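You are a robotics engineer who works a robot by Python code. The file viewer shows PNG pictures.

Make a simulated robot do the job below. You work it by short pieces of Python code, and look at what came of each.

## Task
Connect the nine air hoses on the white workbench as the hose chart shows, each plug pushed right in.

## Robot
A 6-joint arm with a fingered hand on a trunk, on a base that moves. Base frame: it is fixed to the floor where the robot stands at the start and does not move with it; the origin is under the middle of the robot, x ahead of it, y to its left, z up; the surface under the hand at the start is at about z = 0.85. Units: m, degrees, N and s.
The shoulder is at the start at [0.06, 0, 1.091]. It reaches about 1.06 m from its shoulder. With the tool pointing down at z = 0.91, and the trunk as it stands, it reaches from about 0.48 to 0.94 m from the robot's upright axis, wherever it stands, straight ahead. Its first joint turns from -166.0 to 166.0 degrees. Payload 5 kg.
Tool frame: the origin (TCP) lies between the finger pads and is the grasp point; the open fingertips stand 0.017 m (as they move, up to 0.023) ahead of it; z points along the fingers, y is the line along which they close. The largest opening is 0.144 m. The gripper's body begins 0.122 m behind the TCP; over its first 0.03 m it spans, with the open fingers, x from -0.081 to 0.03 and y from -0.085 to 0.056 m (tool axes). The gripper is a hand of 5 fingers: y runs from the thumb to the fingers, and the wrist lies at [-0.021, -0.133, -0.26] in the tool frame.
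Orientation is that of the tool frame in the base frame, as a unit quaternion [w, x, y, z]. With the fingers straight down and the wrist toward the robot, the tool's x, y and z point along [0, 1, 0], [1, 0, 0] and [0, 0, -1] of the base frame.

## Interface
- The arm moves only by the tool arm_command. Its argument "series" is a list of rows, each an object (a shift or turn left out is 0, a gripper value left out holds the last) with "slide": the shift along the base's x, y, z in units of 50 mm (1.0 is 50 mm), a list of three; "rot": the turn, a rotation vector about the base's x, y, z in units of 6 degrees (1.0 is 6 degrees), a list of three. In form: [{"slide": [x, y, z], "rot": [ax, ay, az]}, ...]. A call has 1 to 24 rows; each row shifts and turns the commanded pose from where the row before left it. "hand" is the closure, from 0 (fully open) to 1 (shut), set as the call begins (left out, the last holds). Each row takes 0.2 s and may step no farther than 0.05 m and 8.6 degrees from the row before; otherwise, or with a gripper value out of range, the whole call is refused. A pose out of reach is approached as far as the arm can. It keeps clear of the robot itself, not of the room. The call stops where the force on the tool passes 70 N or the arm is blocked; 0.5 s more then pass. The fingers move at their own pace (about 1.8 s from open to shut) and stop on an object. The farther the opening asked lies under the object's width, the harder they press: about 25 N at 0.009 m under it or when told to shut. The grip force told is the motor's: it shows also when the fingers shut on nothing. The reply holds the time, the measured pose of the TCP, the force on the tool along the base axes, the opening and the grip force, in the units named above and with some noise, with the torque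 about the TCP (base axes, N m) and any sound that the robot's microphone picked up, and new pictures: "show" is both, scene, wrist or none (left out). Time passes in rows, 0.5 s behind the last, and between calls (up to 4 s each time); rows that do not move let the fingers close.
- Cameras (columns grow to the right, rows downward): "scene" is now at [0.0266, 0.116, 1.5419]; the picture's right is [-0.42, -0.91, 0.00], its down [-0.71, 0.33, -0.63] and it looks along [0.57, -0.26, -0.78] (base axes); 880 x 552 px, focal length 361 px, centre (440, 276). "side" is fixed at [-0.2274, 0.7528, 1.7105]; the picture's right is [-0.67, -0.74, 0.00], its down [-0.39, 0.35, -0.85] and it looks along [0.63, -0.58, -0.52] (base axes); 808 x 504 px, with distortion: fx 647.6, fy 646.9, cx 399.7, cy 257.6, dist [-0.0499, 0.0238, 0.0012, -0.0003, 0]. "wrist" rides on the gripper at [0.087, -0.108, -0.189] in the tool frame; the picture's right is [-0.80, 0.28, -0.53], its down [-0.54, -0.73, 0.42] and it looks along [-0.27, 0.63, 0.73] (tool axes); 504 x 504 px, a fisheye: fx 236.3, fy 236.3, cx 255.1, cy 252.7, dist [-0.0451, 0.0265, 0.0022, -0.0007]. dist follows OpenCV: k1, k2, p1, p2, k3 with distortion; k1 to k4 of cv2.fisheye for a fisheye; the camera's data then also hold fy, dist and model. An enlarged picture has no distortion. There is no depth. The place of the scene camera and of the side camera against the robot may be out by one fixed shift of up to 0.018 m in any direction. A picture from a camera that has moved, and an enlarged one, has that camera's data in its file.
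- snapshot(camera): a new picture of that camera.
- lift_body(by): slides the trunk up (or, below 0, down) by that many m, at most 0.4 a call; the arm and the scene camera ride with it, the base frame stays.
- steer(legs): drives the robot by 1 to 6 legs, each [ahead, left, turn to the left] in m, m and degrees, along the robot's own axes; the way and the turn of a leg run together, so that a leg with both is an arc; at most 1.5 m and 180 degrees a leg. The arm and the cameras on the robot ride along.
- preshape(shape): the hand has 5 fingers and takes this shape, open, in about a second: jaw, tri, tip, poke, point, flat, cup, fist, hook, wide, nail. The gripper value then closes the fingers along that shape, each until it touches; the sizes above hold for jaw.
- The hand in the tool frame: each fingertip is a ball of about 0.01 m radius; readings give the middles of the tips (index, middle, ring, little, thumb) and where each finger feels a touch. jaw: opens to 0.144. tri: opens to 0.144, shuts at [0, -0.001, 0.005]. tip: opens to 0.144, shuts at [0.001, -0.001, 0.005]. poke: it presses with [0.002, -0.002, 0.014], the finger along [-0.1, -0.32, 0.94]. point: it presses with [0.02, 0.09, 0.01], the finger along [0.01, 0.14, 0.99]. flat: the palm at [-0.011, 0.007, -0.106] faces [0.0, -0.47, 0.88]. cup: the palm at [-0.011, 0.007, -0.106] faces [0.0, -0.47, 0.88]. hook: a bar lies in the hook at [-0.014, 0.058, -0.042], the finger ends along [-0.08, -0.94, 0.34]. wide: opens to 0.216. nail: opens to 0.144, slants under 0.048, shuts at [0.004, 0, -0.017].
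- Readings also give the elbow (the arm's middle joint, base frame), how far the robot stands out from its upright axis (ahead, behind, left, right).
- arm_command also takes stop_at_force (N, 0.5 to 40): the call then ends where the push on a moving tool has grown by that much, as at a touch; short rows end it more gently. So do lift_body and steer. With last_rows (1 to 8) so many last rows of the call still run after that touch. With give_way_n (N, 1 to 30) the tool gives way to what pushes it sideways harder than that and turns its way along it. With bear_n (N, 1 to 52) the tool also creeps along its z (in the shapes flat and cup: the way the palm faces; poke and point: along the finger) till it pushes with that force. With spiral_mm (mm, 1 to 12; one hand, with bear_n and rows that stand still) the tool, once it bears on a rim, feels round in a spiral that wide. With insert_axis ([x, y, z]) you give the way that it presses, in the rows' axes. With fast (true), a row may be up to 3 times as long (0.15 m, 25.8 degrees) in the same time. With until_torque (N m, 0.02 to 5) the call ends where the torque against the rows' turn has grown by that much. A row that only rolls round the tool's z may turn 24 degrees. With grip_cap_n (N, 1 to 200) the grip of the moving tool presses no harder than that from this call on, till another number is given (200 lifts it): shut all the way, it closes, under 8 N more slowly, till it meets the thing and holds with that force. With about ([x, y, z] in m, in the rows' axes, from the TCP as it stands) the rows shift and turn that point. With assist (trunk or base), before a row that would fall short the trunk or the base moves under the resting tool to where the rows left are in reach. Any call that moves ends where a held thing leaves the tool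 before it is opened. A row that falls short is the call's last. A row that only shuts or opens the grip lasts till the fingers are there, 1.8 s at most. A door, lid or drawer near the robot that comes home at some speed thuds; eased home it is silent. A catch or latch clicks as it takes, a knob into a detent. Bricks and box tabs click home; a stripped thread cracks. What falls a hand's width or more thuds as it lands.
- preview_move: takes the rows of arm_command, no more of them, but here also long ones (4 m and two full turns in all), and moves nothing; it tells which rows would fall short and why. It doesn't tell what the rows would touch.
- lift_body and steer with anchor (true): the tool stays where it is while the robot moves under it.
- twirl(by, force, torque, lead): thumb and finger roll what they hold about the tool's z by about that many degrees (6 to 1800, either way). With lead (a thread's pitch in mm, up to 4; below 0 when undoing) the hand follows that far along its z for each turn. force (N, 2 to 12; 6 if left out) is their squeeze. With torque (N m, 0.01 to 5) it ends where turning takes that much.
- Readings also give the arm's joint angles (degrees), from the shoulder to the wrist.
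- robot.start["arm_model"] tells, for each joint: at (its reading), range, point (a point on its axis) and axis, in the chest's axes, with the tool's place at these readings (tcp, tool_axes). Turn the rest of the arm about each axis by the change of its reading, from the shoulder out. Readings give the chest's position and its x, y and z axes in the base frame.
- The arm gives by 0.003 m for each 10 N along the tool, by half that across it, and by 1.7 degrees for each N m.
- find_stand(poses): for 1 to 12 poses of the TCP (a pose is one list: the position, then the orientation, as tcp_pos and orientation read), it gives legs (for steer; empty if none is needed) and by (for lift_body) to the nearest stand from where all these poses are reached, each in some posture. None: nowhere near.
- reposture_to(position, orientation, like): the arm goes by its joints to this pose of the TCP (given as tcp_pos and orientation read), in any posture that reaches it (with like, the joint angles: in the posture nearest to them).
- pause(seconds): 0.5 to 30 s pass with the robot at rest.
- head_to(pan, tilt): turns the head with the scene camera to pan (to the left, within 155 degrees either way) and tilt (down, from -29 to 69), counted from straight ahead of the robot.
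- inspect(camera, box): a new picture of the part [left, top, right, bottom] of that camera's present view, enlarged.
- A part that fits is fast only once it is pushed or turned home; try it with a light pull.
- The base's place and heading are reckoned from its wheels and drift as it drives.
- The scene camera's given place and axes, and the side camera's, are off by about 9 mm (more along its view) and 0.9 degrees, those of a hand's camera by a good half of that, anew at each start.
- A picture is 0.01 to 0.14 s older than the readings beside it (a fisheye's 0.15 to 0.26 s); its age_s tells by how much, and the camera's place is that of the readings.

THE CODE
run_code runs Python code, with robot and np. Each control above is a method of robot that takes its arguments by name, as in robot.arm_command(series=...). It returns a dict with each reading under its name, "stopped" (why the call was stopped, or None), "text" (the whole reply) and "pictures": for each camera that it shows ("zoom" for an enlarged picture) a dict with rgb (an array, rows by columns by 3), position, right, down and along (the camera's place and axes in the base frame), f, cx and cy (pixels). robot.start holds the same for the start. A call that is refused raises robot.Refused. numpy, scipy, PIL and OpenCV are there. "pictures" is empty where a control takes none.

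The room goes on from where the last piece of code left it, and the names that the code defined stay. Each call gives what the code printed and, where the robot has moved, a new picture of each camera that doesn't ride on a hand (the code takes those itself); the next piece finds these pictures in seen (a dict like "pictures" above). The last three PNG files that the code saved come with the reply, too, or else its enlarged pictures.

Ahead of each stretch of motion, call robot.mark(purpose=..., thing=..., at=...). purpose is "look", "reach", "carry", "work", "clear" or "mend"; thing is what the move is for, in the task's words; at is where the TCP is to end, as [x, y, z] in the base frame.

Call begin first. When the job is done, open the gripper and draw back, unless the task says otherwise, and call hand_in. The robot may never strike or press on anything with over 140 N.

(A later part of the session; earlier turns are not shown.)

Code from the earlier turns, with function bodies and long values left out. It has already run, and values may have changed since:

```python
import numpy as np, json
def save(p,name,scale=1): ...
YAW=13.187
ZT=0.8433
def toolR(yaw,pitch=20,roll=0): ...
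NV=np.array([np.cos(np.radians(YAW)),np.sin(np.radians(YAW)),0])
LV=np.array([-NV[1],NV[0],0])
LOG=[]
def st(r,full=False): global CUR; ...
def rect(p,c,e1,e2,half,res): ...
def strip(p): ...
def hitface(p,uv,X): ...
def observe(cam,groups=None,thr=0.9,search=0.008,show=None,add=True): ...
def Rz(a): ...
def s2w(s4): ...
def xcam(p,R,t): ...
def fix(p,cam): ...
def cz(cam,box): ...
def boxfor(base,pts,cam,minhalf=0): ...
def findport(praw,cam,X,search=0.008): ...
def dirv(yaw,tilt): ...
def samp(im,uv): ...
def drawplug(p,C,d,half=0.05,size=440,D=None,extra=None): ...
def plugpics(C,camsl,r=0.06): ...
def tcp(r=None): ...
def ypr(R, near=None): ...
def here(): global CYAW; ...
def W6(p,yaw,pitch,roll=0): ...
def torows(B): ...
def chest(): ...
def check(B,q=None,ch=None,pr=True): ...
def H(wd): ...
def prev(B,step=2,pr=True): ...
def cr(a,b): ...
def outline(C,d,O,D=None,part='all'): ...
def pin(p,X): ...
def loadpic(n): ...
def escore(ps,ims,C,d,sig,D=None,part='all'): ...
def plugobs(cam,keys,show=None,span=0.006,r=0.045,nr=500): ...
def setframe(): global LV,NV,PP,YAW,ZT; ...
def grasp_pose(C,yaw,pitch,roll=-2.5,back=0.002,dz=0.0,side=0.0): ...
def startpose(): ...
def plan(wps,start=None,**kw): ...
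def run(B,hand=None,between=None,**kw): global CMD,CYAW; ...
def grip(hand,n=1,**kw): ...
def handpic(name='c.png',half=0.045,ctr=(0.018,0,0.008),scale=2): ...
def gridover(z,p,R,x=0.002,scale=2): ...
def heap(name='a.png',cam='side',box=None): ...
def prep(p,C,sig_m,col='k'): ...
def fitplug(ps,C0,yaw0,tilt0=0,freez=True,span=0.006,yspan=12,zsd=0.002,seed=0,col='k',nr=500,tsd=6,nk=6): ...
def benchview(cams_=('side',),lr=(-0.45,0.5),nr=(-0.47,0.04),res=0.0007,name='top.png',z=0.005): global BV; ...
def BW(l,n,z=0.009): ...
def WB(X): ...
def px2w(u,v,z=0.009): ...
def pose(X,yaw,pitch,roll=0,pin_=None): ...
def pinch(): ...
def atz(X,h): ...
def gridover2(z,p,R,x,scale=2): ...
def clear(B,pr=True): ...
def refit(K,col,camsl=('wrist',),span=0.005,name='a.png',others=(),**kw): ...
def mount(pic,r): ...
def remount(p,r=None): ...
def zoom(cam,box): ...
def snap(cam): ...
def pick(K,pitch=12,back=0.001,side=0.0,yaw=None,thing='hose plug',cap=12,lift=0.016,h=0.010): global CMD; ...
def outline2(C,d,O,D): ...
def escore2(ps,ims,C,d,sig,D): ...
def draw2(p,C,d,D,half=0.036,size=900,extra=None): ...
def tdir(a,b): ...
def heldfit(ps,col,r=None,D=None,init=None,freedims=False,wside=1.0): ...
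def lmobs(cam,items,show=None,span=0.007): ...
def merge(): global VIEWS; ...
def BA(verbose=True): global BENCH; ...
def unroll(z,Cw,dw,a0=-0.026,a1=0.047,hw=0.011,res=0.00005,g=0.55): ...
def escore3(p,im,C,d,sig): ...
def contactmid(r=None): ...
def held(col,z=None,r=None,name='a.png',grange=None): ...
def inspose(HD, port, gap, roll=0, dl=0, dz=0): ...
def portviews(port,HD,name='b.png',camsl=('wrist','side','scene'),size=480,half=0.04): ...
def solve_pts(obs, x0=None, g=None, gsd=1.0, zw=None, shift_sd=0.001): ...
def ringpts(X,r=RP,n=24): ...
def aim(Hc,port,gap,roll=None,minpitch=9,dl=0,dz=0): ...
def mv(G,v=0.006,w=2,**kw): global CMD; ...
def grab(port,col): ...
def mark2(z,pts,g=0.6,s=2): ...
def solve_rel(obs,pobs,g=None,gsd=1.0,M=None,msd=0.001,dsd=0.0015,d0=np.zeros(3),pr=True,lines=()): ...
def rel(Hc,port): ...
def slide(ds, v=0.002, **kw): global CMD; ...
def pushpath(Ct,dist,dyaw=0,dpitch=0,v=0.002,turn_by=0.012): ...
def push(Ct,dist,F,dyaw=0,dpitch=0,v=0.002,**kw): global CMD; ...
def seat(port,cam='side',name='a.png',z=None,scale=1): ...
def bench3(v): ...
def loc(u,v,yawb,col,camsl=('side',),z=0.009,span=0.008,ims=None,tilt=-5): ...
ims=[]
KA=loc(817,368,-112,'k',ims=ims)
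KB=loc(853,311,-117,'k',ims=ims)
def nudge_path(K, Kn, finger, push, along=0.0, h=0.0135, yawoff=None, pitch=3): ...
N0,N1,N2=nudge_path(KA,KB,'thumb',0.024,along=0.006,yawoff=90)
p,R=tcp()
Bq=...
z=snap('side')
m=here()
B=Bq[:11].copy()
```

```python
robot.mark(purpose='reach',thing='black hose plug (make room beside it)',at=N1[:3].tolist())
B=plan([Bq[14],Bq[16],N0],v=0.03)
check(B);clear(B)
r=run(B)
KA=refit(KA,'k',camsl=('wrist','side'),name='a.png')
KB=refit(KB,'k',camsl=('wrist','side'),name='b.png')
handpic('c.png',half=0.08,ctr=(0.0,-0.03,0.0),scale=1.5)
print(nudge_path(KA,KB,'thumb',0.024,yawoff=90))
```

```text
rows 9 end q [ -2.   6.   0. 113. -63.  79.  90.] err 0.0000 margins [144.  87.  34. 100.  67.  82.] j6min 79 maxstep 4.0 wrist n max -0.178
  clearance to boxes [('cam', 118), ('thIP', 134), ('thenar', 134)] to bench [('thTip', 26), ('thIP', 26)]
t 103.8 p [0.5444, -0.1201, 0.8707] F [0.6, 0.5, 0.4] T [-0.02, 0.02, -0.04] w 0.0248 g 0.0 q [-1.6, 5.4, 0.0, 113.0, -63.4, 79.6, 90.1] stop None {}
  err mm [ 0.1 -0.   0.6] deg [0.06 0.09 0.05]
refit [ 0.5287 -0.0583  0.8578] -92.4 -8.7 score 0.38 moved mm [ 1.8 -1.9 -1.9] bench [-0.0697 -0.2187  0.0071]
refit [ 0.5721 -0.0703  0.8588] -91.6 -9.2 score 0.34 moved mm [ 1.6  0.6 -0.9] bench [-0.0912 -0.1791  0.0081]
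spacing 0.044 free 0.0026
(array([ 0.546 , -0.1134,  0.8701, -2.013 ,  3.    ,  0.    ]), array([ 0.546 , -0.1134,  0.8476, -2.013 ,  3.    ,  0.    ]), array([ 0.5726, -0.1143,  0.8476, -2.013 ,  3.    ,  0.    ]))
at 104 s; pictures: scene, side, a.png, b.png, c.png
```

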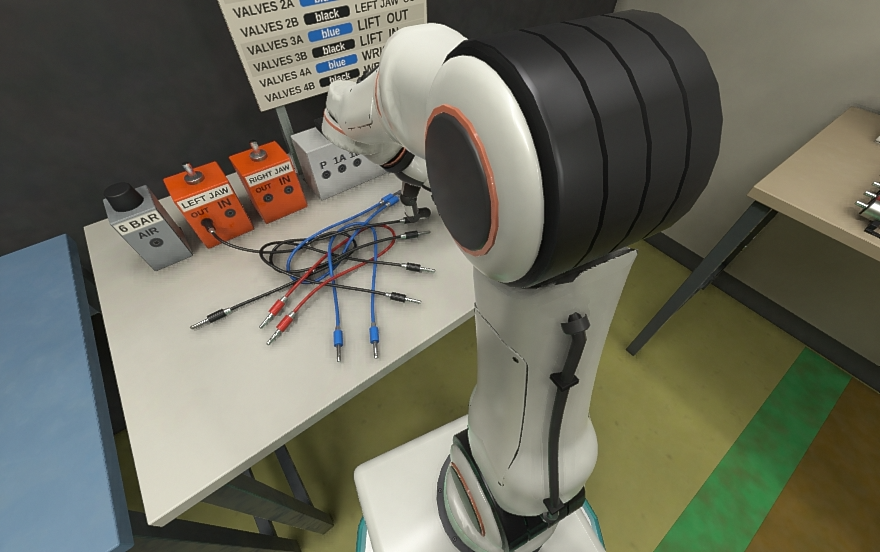

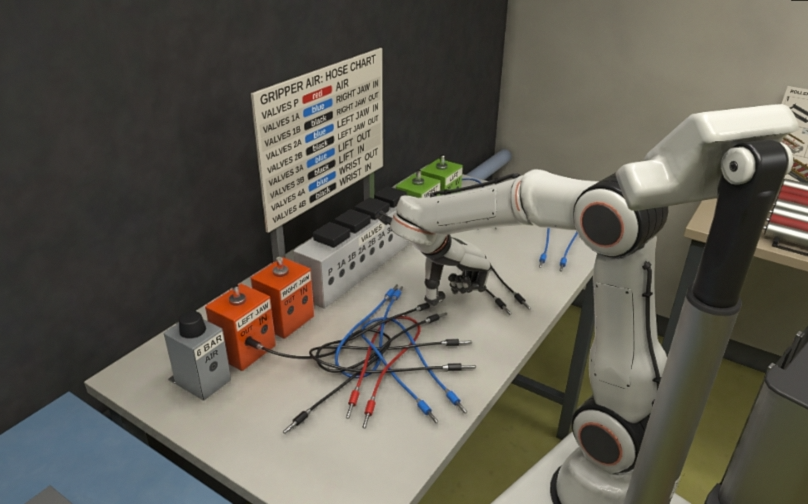

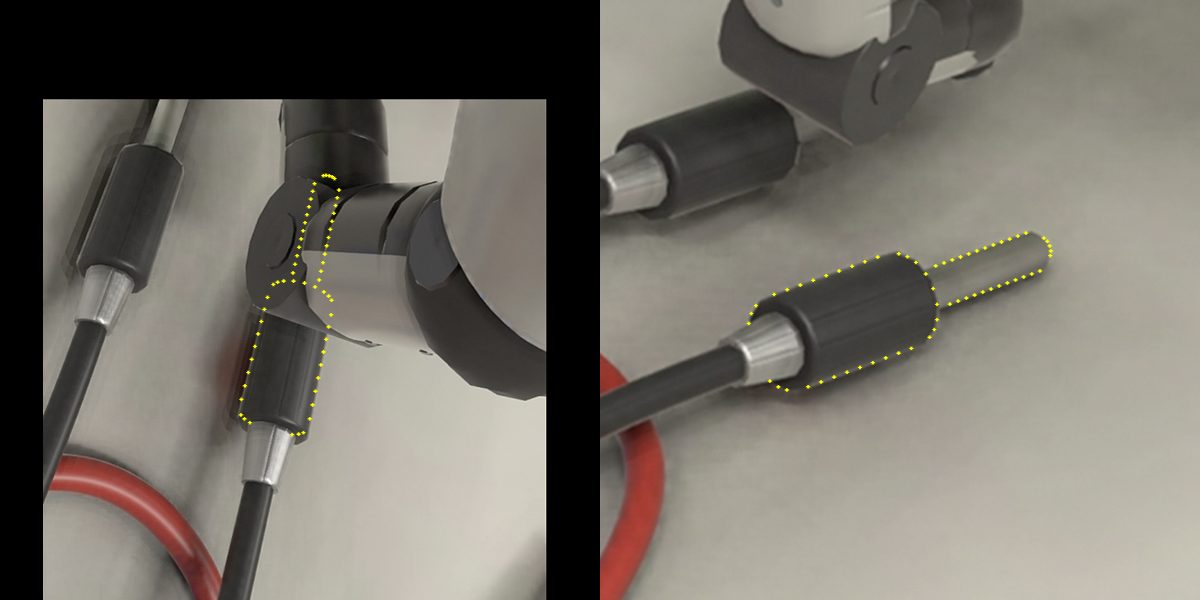

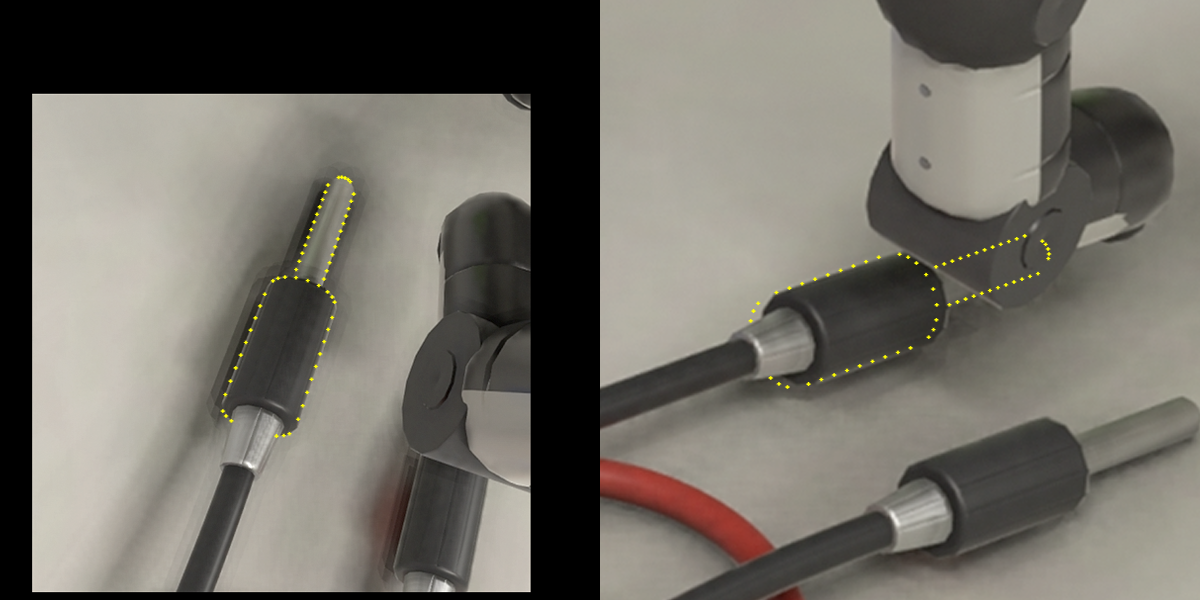

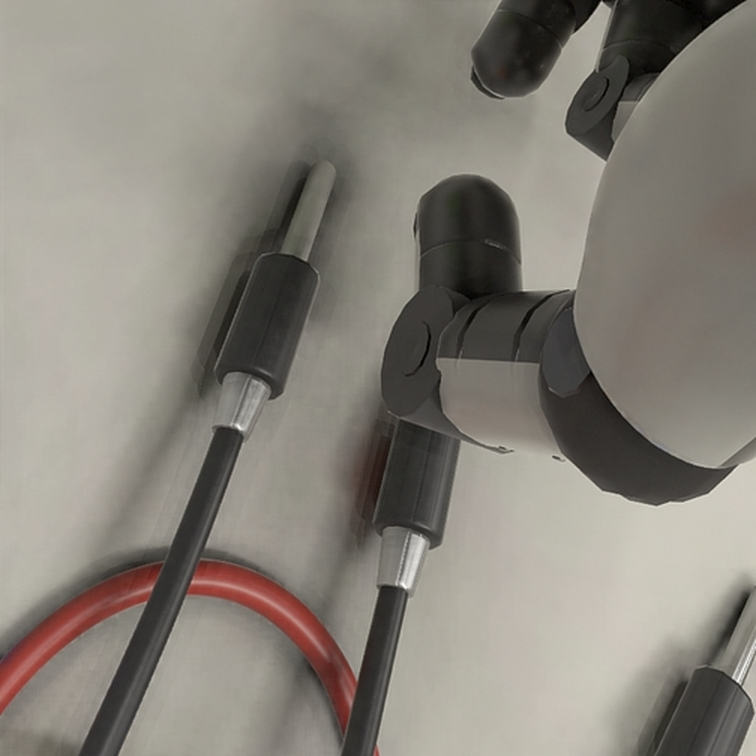

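```python
p,R=tcp()
zw=handpic(None,half=0.04,ctr=(0.0,-0.045,-0.015));zs=plugpics(p+R@[0,-0.04,-0.02],['side'],0.035)[0]
def circ(x,y0,z0,r,n=16): return np.array([p+R@[x,y0+r*np.cos(a),z0+r*np.sin(a)] for a in np.linspace(0,2*np.pi,n,endpoint=False)]+[p+R@[x,y0,z0]])
save(mark2(zw,np.vstack([circ(0.012,-0.05,-0.021,0.010),[p+R@CUR['fingertips'][4]]])),'a.png')
save(mark2(zs,np.vstack([circ(-0.011,-0.05,-0.021,0.010),[p+R@CUR['fingertips'][4]]])),'b.png')
print(zw['rgb'].shape,zs['rgb'].shape)
for l in LOG:
    if l.get('shape')=='nail': print(l['t'],l['gripper_width'],l['fingertips'][0],l['fingertips'][4])
```

```text
(504, 504, 3) (507, 808, 3)
17.6 0.137 [0.0003, 0.0785, 0.006] [0.0, -0.0817, 0.0028]
19.5 0.0324 [0.0038, 0.0245, -0.016] [0.0017, -0.0287, -0.0166]
35.6 0.1353 [-0.0004, 0.0789, 0.0044] [0.0002, -0.0818, 0.0024]
39.1 0.0269 [0.004, 0.0231, -0.0172] [0.0036, -0.026, -0.0184]
40.6 0.0269 [0.004, 0.0231, -0.0172] [0.0032, -0.0239, -0.0182]
42.2 0.0253 [0.0028, 0.0226, -0.0163] [0.0032, -0.0239, -0.0182]
44.3 0.0111 [0.0039, 0.0143, -0.0165] [0.003, -0.0182, -0.0192]
45.1 0.0104 [0.0039, 0.0143, -0.0165] [0.0025, -0.0186, -0.0186]
46.1 0.0092 [0.0051, 0.0135, -0.0161] [0.0034, -0.0176, -0.0176]
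51.1 0.0091 [0.0051, 0.0135, -0.0161] [0.0048, -0.0175, -0.0186]
53.8 0.0089 [0.0051, 0.0135, -0.0161] [0.0048, -0.0175, -0.0186]
55.6 0.0301 [0.003, 0.0246, -0.0155] [0.0034, -0.0259, -0.0181]
59.4 0.0229 [0.0036, 0.0221, -0.0164] [0.0036, -0.0244, -0.0191]
62.2 0.0229 [0.0036, 0.0221, -0.0164] [0.0036, -0.0244, -0.0191]
65.7 0.0229 [0.0036, 0.0221, -0.0164] [0.0036, -0.0244, -0.0191]
68.0 0.0245 [0.0043, 0.0221, -0.0159] [0.0036, -0.0244, -0.0191]
69.9 0.0115 [0.0043, 0.0138, -0.0157] [0.0029, -0.0172, -0.0183]
70.8 0.0086 [0.005, 0.013, -0.0153] [0.0029, -0.0173, -0.0185]
74.8 0.0068 [0.0032, 0.0123, -0.0148] [0.0033, -0.0168, -0.018]
80.4 0.0067 [0.0056, 0.0129, -0.0145] [0.0029, -0.017, -0.0174]
83.9 0.0066 [0.0056, 0.0129, -0.0145] [0.0018, -0.016, -0.0181]
87.1 0.0068 [0.0057, 0.0113, -0.0164] [0.0018, -0.016, -0.0181]
91.2 0.0217 [0.0044, 0.0214, -0.0144] [0.0033, -0.0219, -0.0185]
92.5 0.0019 [0.0051, 0.0096, -0.016] [0.0048, -0.0143, -0.0183]
95.6 0.0019 [0.0065, 0.01, -0.0153] [0.002, -0.0134, -0.0177]
96.8 0.0009 [0.0065, 0.01, -0.0153] [0.004, -0.0133, -0.0188]
98.8 0.0249 [0.0035, 0.0235, -0.0151] [0.0033, -0.0242, -0.0182]
101.4 0.0248 [0.0035, 0.0235, -0.0151] [0.0033, -0.0242, -0.0182]
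103.8 0.0248 [0.0035, 0.0235, -0.0151] [0.0033, -0.0242, -0.0182]
at 104 s; pictures: a.png, b.png
```

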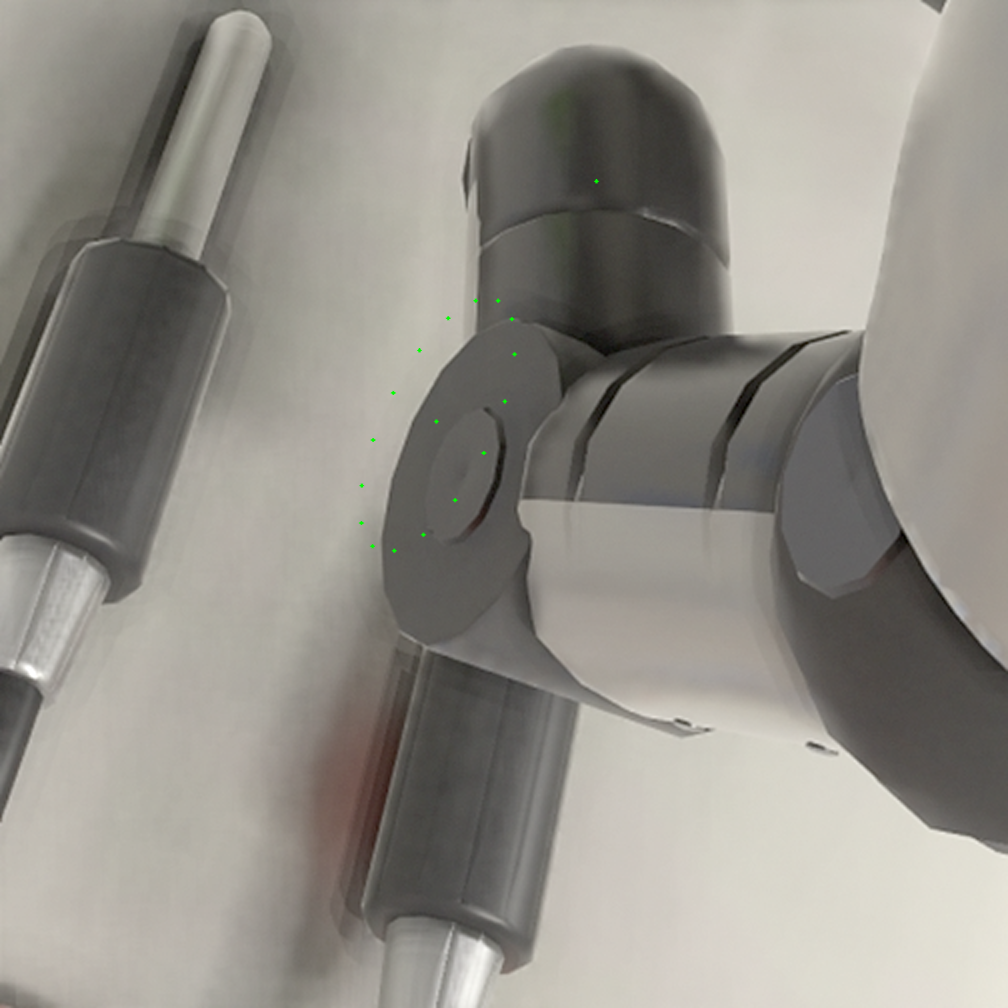

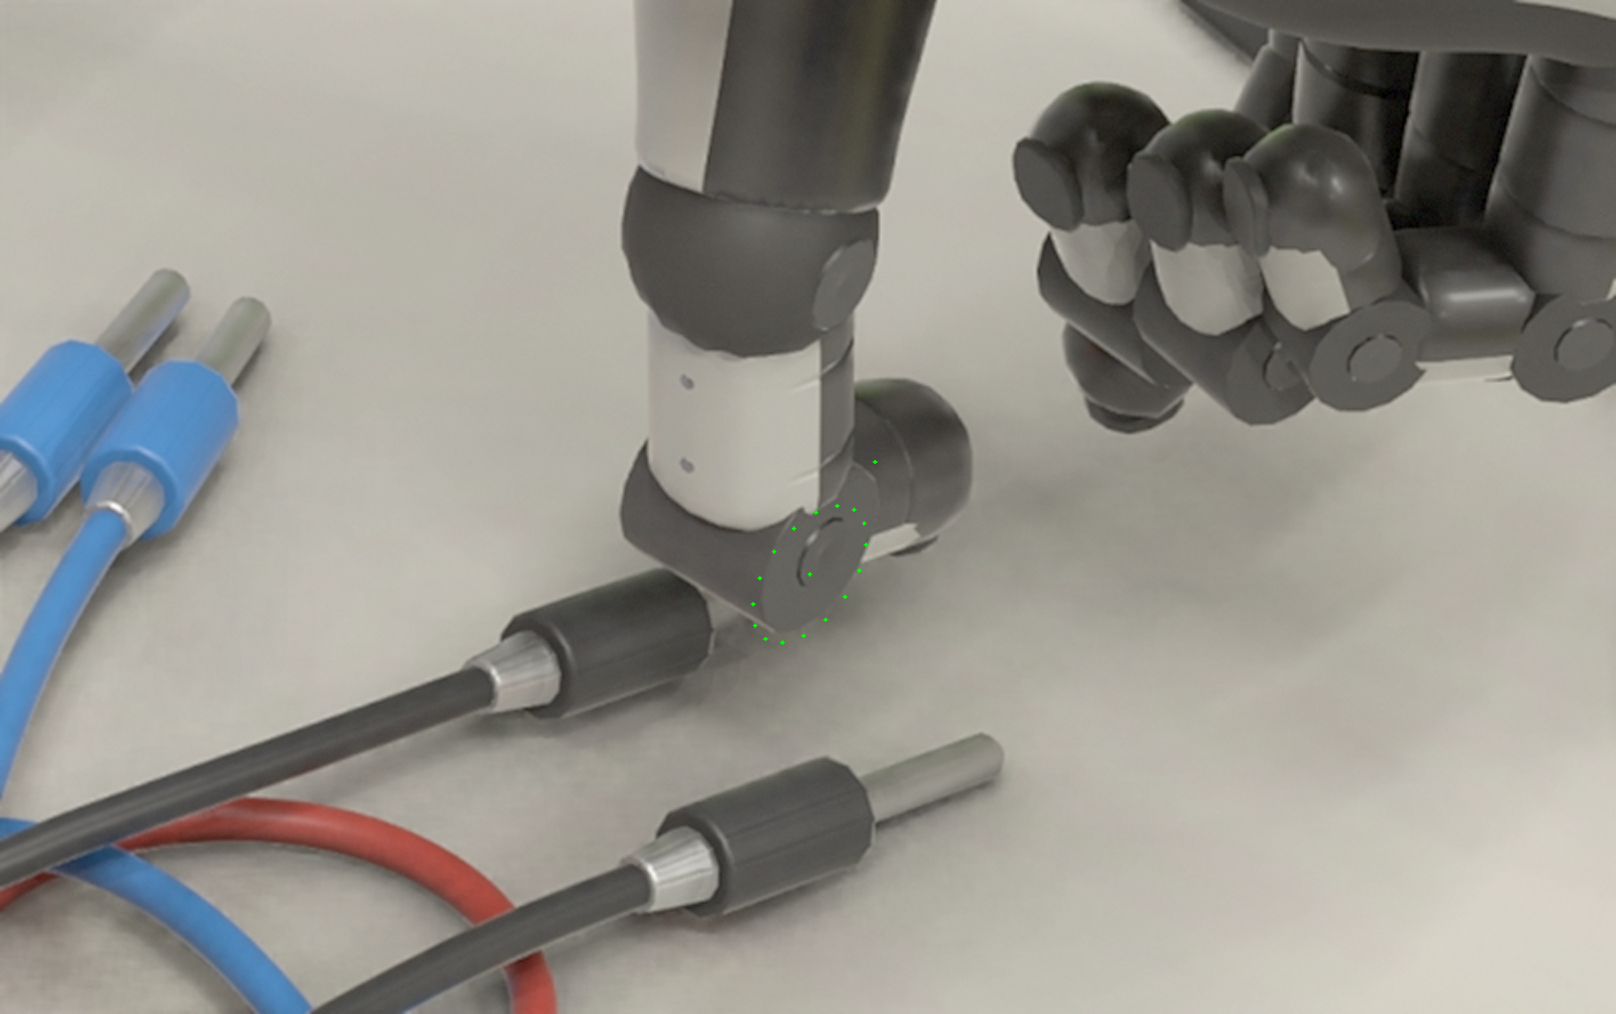

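```python
N1=W6([0.5505,-0.128,0.8480],-2,3);N2=N1+[0.033,-0.001,0,0,0,0]
B=plan([N1+[0,0,0.013,0,0,0],N1],v=0.006,ease=False)
r=run(B,stop_at_force=3)
if not r['stopped']:
    B=plan([N2],v=0.008)
    r=run(B,stop_at_force=5)
    KA=refit(KA,'k',camsl=('side',),name=None)
    heap('a.png',box=[360,270,480,345])
```

```text
t 105.4 p [0.5486, -0.1288, 0.8489] F [-0.3, 0.0, 0.4] T [0.0, -0.01, 0.01] w 0.0248 g 0.0 q [-0.7, 7.8, 0.0, 113.7, -63.2, 76.0, 92.8] stop None {}
  err mm [-1.9 -0.8  0.9] deg [0.28 0.09 0.05]
t 107.4 p [0.5821, -0.1291, 0.848] F [-0.4, -0.6, 0.0] T [0.0, 0.0, 0.03] w 0.0248 g 0.1 q [-0.5, 13.0, 0.0, 107.0, -63.3, 77.8, 91.3] stop None {}
  err mm [-1.4 -0.1  0. ] deg [-0.29 -0.02  0.06]
refit [ 0.5286 -0.0583  0.8578] -92.0 -8.9 score 0.58 moved mm [-0. -0.  0.] bench [-0.0697 -0.2187  0.0071]
at 108 s; pictures: scene, side, a.png
```

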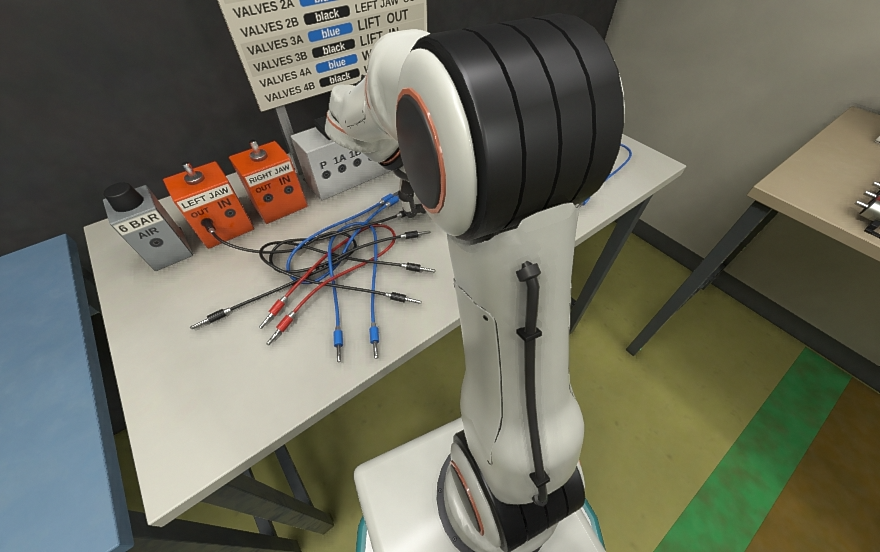

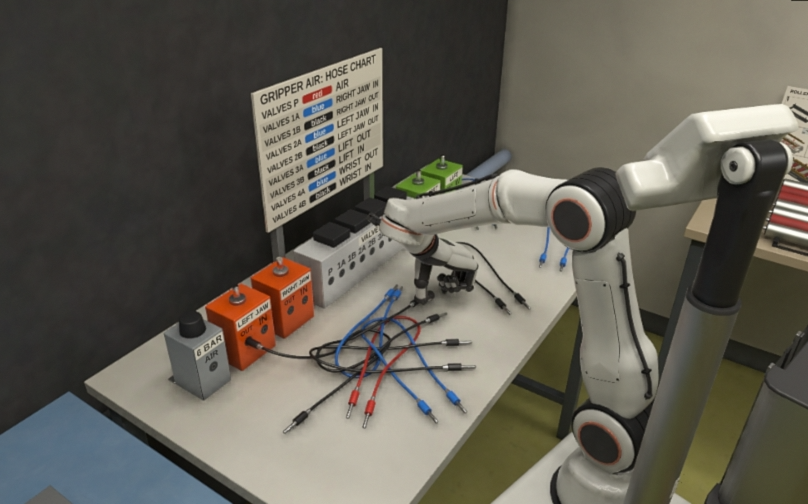

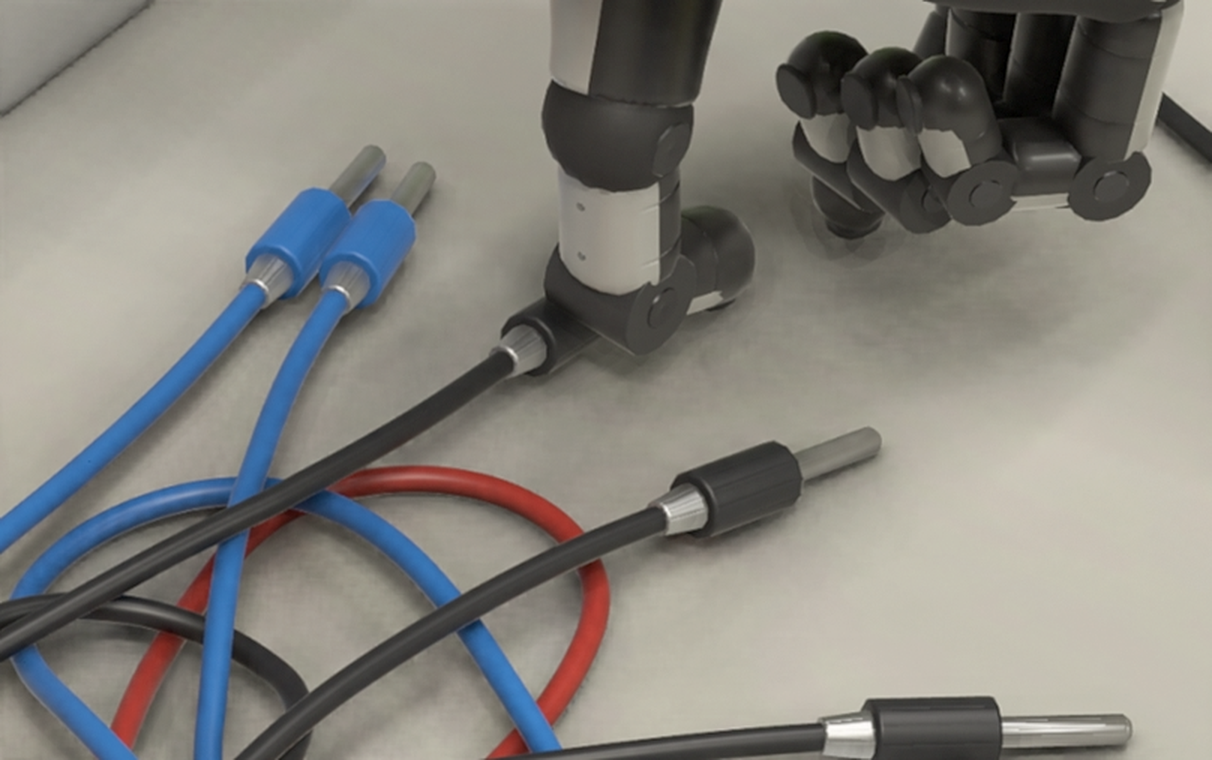

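```python
def above(K,dh=0.024,pitch=12,yaw=None,back=0.001):
    C,yw,tl=K;yw=yw if yaw is None else yaw
    return pose(atz(C-back*dirv(yw,0),0.010+dh),yw,pitch)
G=above(KA)
m=here()
B=plan([m+[-0.004,0,0.018,0,0,0],W6((m[:3]+G[:3])/2+[0,0,0.028],-45,8),G+[0,0,0.008,4,0,0],G],v=0.03)
check(B);clear(B);prev(B)
robot.mark(purpose='reach',thing='black hose plug',at=(G[:3]-[0,0,0.024]).tolist())
r=run(B)
KA2=refit(KA,'k',camsl=('wrist',),name='a.png')
benchview(('side','wrist'),lr=(-0.2,0.1),nr=(-0.36,-0.06),res=0.0004)
```

```text
rows 13 end q [ -1.  29.   0.  82. -58. 135. 137.] err 0.0000 margins [160.  89.  40.  98.  29.  35.] j6min 77 maxstep 7.0 wrist n max -0.072
  clearance to boxes [('cam', 75), ('wrist', 90), ('flange', 106)] to bench [('thTip', 4), ('thIP', 4)]
PREVIEW: every row is in reach
t 111.3 p [0.5264, -0.0577, 0.8674] F [0.3, 0.6, 0.4] T [0.07, -0.01, -0.01] w 0.0248 g 0.0 q [-1.2, 29.2, 0.0, 82.4, -58.4, 135.2, 137.4] stop None {}
  err mm [-1.3 -0.4 -0.5] deg [-0.12  0.26 -0.18]
refit [ 0.5267 -0.0573  0.8578] -90.8 -8.4 score 0.46 moved mm [-1.9  1.   0. ] bench [-0.0683 -0.2204  0.0071]
at 111 s; pictures: scene, side, a.png, top0.png, top1.png
```

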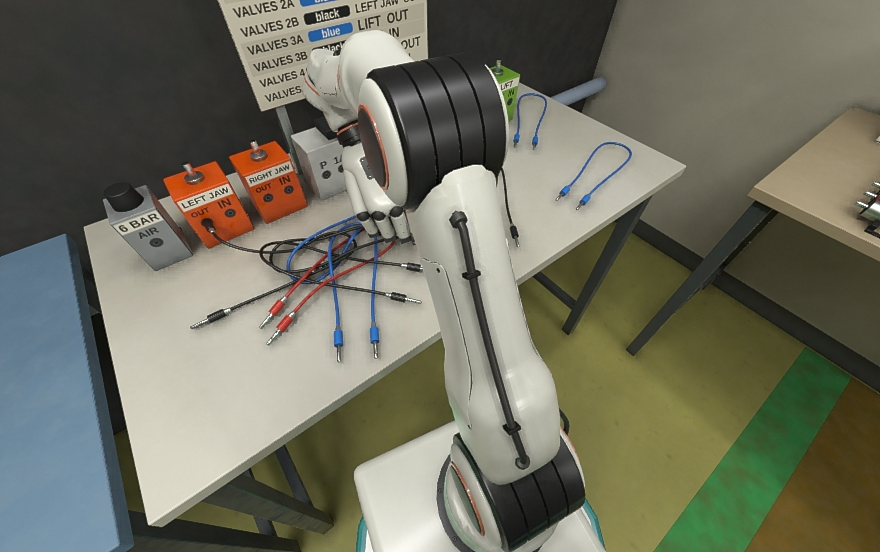

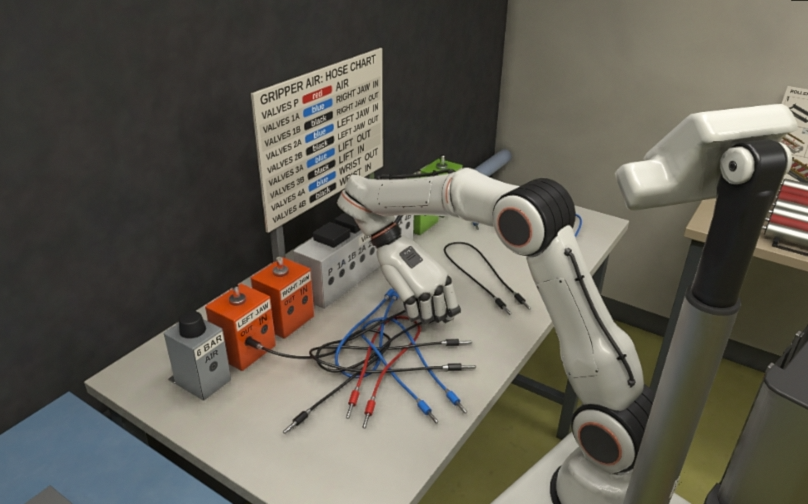

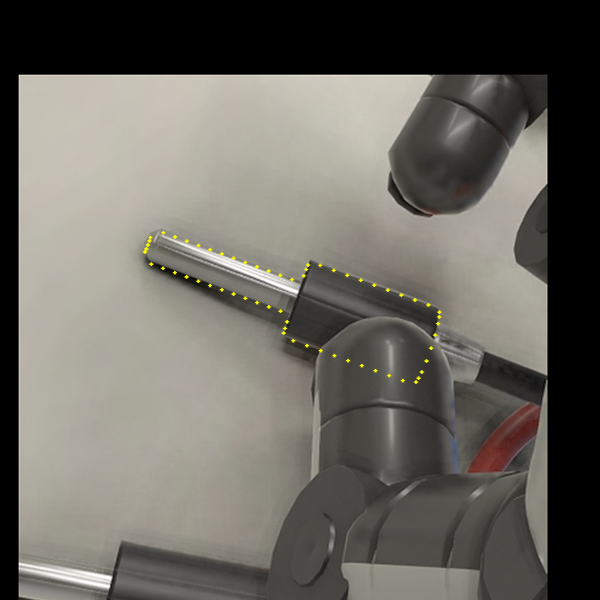

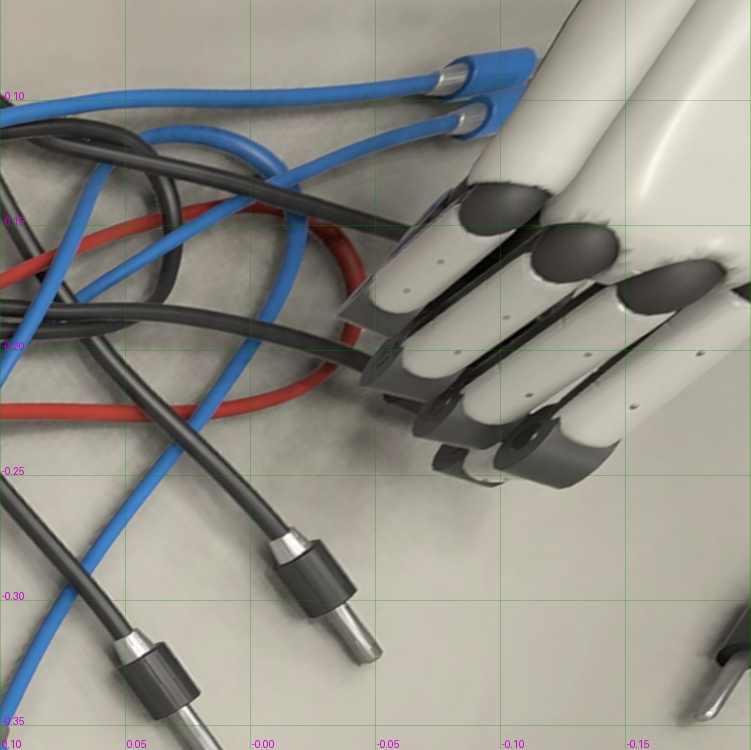

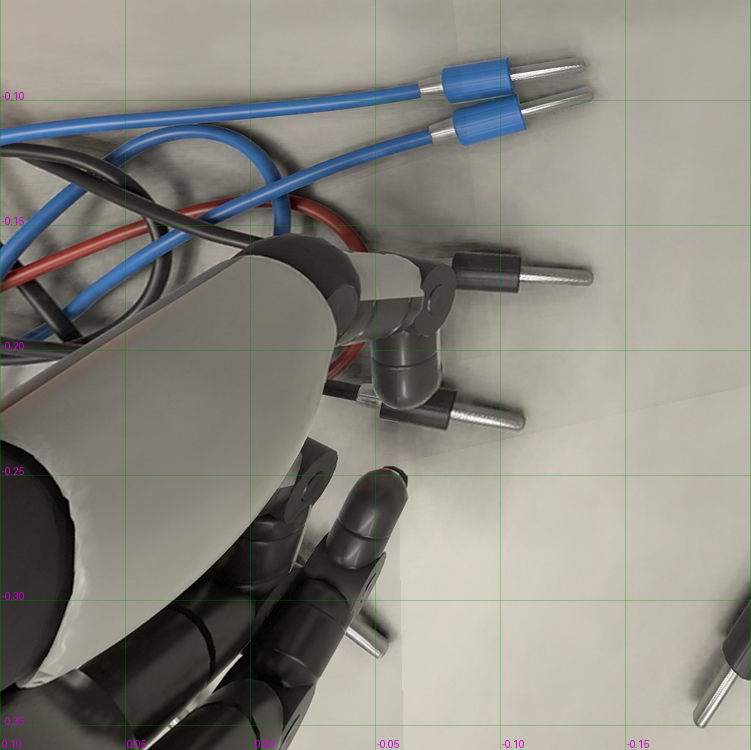

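```python
IPT=np.array([0.0,-0.054,-0.022]);THT=np.array([0.0033,-0.0242,-0.0182])
def swoop(K,lat0=0.038,roll0=-24,pitch=12,back=0.001,yaw=None,h0=0.017):
    C,yw,tl=K;yw=yw if yaw is None else yaw;m=here();yw=m[3]+(yw-m[3]+180)%360-180
    G=pose(atz(C-back*dirv(yw,0),0.010),yw,pitch);u=dirv(yw+90,0)
    E=G[:3]+toolR(*G[3:])@IPT;le=(E-C)@u;he=E[2]-ZT
    def at(lat,hh,roll): return pose(atz(E+(lat-le)*u,hh),yw,pitch,roll,pin_=IPT)
    W=[at(lat0,h0+0.014,roll0),at(lat0,h0,roll0),at(lat0+0.6*(le-lat0),he+0.001,roll0*0.62),at(le,he+0.002,roll0*0.15),G+[0,0,0.002,0,0,0]]
    return W,G
W,G=swoop(KA2)
B=plan(W,v=0.005,w=4,ease=False)
check(B);clear(B);prev(B)
u=dirv(KA2[1]+90,0)
for b in B:
    R=toolR(*b[3:]);t=b[:3]+R@THT-KA2[0];i=b[:3]+R@IPT-KA2[0]
    print(b[5].round(0),'tip lat %.1f h %.1f d %.1f'%(t@u*1000,(t[2]+KA2[0][2]-ZT)*1000,np.hypot(t@u,t[2]-0.001)*1000),'IP lat %.1f h %.1f'%(i@u*1000,(i[2]+KA2[0][2]-ZT)*1000))
KB=refit((BW(-0.095,-0.169,0.008),-79,-9),'k',name='a.png')
print((KB[0]-KA2[0])@u,(KB[0]-KA2[0])@dirv(KA2[1],0))
```

```text
rows 16 end q [  -2.   30.    0.   85. -141.  230.   54.] err 0.0646 margins [162.  75.  62.  23. -66.  35.] j6min 135 maxstep 25.0 wrist n max -0.005
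  clearance to boxes [('wrist', -5), ('flange', 46), ('cam', 57)] to bench [('thIP', 1), ('thTip', 2)]
PREVIEW: would fall short: row 4, 5, 6 (row 4: joint 5 at its end (1 is at the shoulder); short by 0.004 m and 4.0 degrees; another posture of the arm reaches the last pose; with assist the robot looks for a place from which the rows are in reach)
-0.0 tip lat 24.7 h 35.4 d 36.9 IP lat 54.6 h 38.4
-4.0 tip lat 22.8 h 37.8 d 37.5 IP lat 52.8 h 39.0
-7.0 tip lat 20.6 h 39.7 d 37.8 IP lat 50.6 h 38.9
-11.0 tip lat 18.3 h 41.0 d 37.7 IP lat 48.1 h 38.2
-15.0 tip lat 15.8 h 41.6 d 37.1 IP lat 45.4 h 36.8
-19.0 tip lat 13.1 h 41.6 d 36.0 IP lat 42.3 h 34.8
-23.0 tip lat 10.4 h 40.8 d 34.3 IP lat 39.0 h 32.0
-24.0 tip lat 9.5 h 36.9 d 30.4 IP lat 38.0 h 27.6
-24.0 tip lat 9.5 h 32.1 d 25.8 IP lat 38.0 h 22.7
-24.0 tip lat 9.5 h 27.2 d 21.4 IP lat 38.0 h 17.8
-23.0 tip lat 11.0 h 23.5 d 18.9 IP lat 39.7 h 14.9
-19.0 tip lat 14.0 h 22.0 d 19.8 IP lat 43.2 h 15.1
-15.0 tip lat 17.0 h 20.6 d 21.2 IP lat 46.6 h 15.6
-12.0 tip lat 19.5 h 18.9 d 22.3 IP lat 49.3 h 15.8
-8.0 tip lat 21.7 h 17.3 d 23.6 IP lat 51.6 h 16.3
-4.0 tip lat 23.0 h 15.6 d 24.2 IP lat 53.0 h 16.6
-0.0 tip lat 23.2 h 13.6 d 23.9 IP lat 53.0 h 16.7
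refit [ 0.5838 -0.0717  0.8587] -79.9 -8.6 score 0.40 moved mm [ 1. -0.  0.] bench [-0.0953 -0.168   0.008 ]
0.057301001399872896 0.013521320827728311
at 111 s; pictures: scene, side, a.png
```

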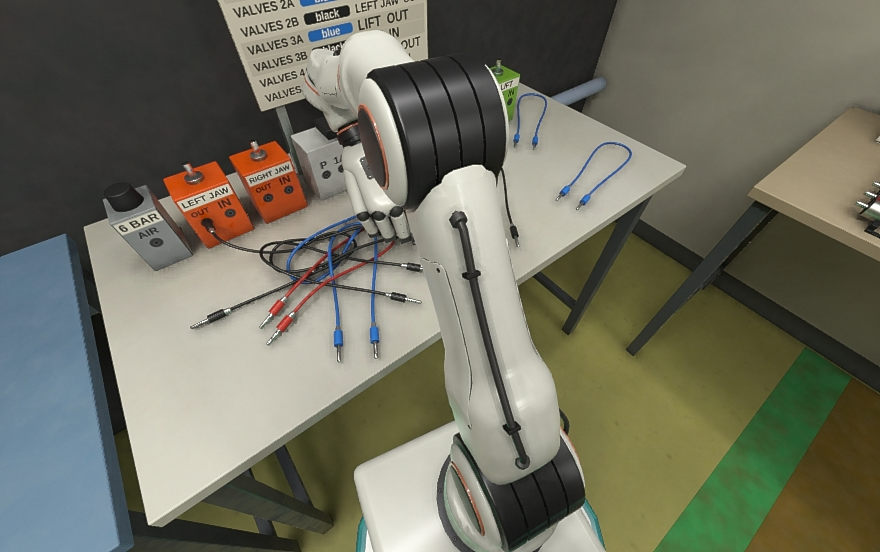

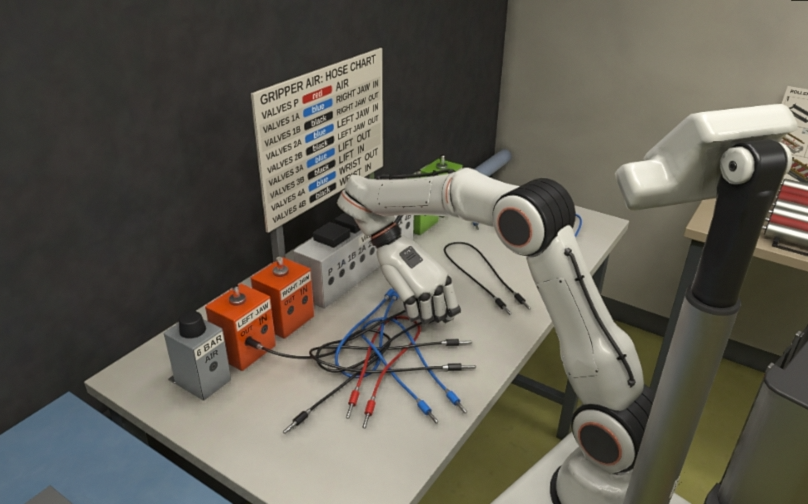

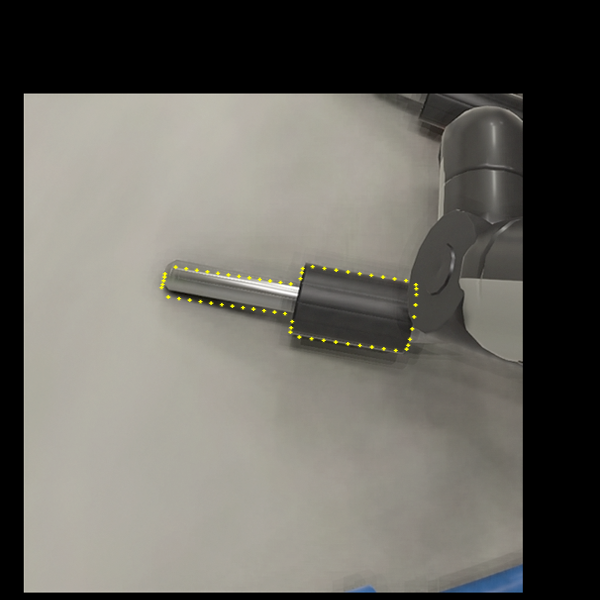

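```python
ok=pick(KA2,yaw=KA2[1]+14,back=0.003,side=-0.001,thing='black hose plug')
handpic('b.png',half=0.06,ctr=(0.012,-0.01,-0.012),scale=1.5)
```

```text
t 114.5 p [0.5252, -0.0545, 0.846] F [-0.5, -0.6, 2.5] T [0.05, -0.15, 0.01] w 0.0249 g 0.1 q [-4.8, 26.4, 0.0, 89.8, -57.4, 123.4, 135.2] stop stopped in row 13: the force on the tool changed by as much as was asked; the commanded pose now lies on the row's line, as far along as the tool got {}
  tip heights [np.float64(10.6), np.float64(13.5)] pinch off [1.  0.3]
t 116.4 p [0.5247, -0.0539, 0.8455] F [0.7, 0.3, 2.2] T [0.07, -0.1, 0.02] w 0.0104 g 4.5 q [-4.8, 26.5, 0.0, 89.6, -57.6, 123.6, 135.0] stop None {'touch': [[0.0059, 0.0062, -0.0163], None, None, None, [0.0006, -0.0106, -0.0176]]}
  tips [0.0047, 0.0131, -0.0163] [0.0031, -0.019, -0.0178] ['touch: [[0.0059, 0.0062, -0.0163], -, -, -, [0.0006, -0.0106, -0.0176]]']
t 117.3 p [0.5234, -0.0531, 0.8603] F [0.2, 0.2, -0.4] T [-0.01, 0.02, -0.02] w 0.0092 g 11.2 q [-4.8, 25.5, 0.0, 89.0, -59.2, 126.1, 133.0] stop None {'touch': [[0.0052, 0.006, -0.0167], None, None, None, [0.0015, -0.0097, -0.0168]]}
  >> ['touch: [[0.0052, 0.006, -0.0167], -, -, -, [0.0015, -0.0097, -0.0168]]']
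  err mm [-1.3  0.8 -1.2] deg [-0.02 -0.02 -0.16]
  tips [0.0047, 0.0131, -0.0163] [0.0027, -0.0179, -0.0185]
at 118 s; pictures: scene, side, a.png, b.png
```

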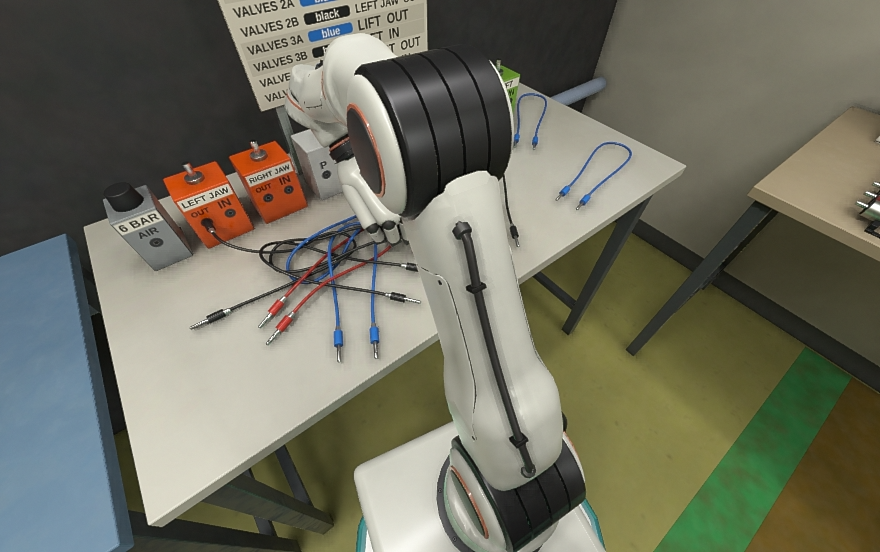

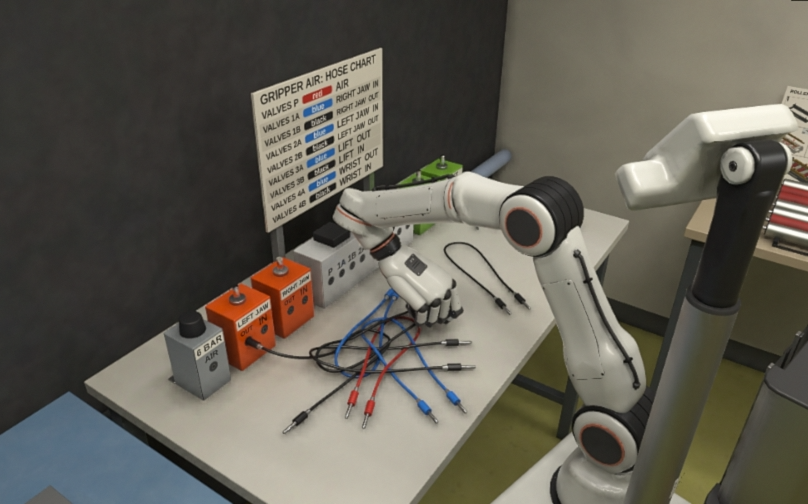

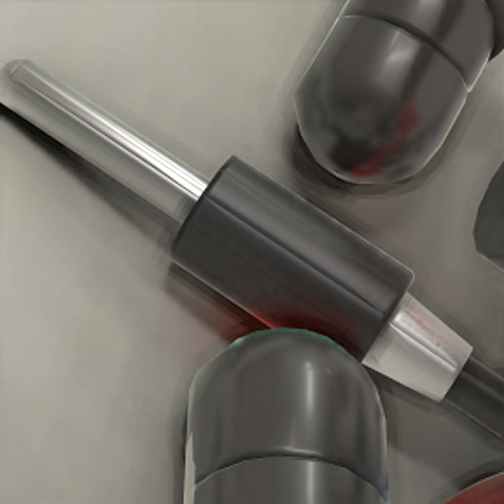

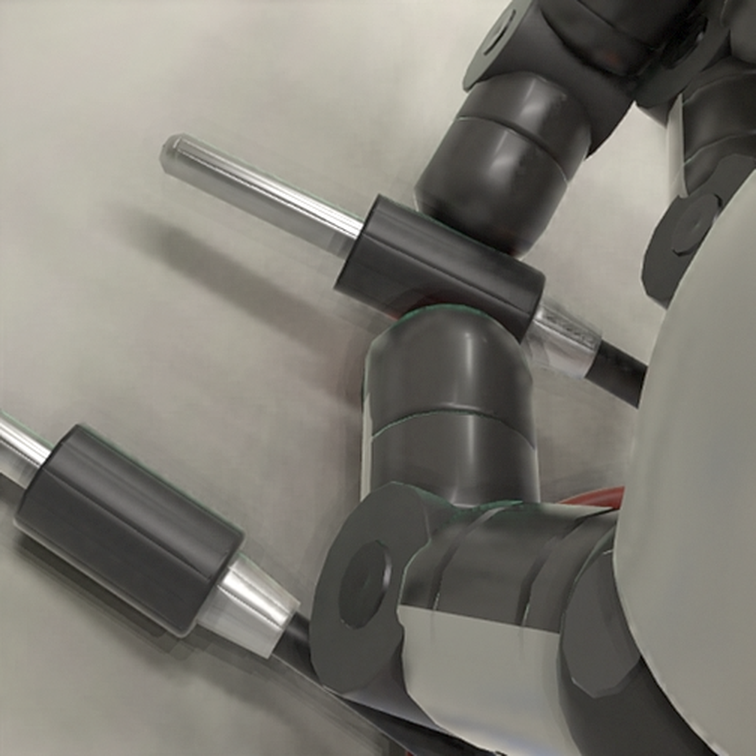

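```python
def at(l,n,hh,yaw,pitch=12,roll=0): return pose(BW(l,n,hh),yaw,pitch,roll)
W=[at(-0.10,-0.222,0.040,-76),at(-0.17,-0.22,0.052,-73),at(-0.27,-0.215,0.06,-70)]
B=plan(W,v=0.016)
check(B);clear(B);prev(B)
robot.mark(purpose='carry',thing='black hose (draw it out of the heap)',at=W[-1][:3].tolist())
r=run(B)
benchview(('side','scene'),lr=(-0.45,0.4),nr=(-0.47,0.04),res=0.0007)
handpic('b.png',half=0.06,ctr=(0.012,-0.01,-0.012),scale=1)
```

```text
rows 15 end q [ 13.  33.   0.  73. -73. 126. 108.] err 0.0000 margins [151.  85.  58.  91.  36.  39.] j6min 126 maxstep 2.0 wrist n max -0.090
  clearance to boxes [('wrist', 100), ('flange', 117), ('cam', 118)] to bench [('thIP', 17), ('thTip', 17)]
PREVIEW: every row is in reach
t 121.0 p [0.5781, -0.2535, 0.8924] F [-0.2, 6.7, 0.0] T [-0.09, 0.0, -0.08] w 0.0088 g 12.0 q [12.4, 33.1, 0.0, 72.8, -72.8, 125.7, 108.6] stop None {'touch': [[0.0055, 0.0051, -0.0159], None, None, None, [0.0007, -0.0107, -0.0169]]}
  >> ['touch: [[0.0055, 0.0051, -0.0159], -, -, -, [0.0007, -0.0107, -0.0169]]']
  err mm [ 1.1 -0.6 -1.5] deg [ 0.14  0.43 -0.15]
at 122 s; pictures: scene, side, top0.png, top1.png, b.png
```

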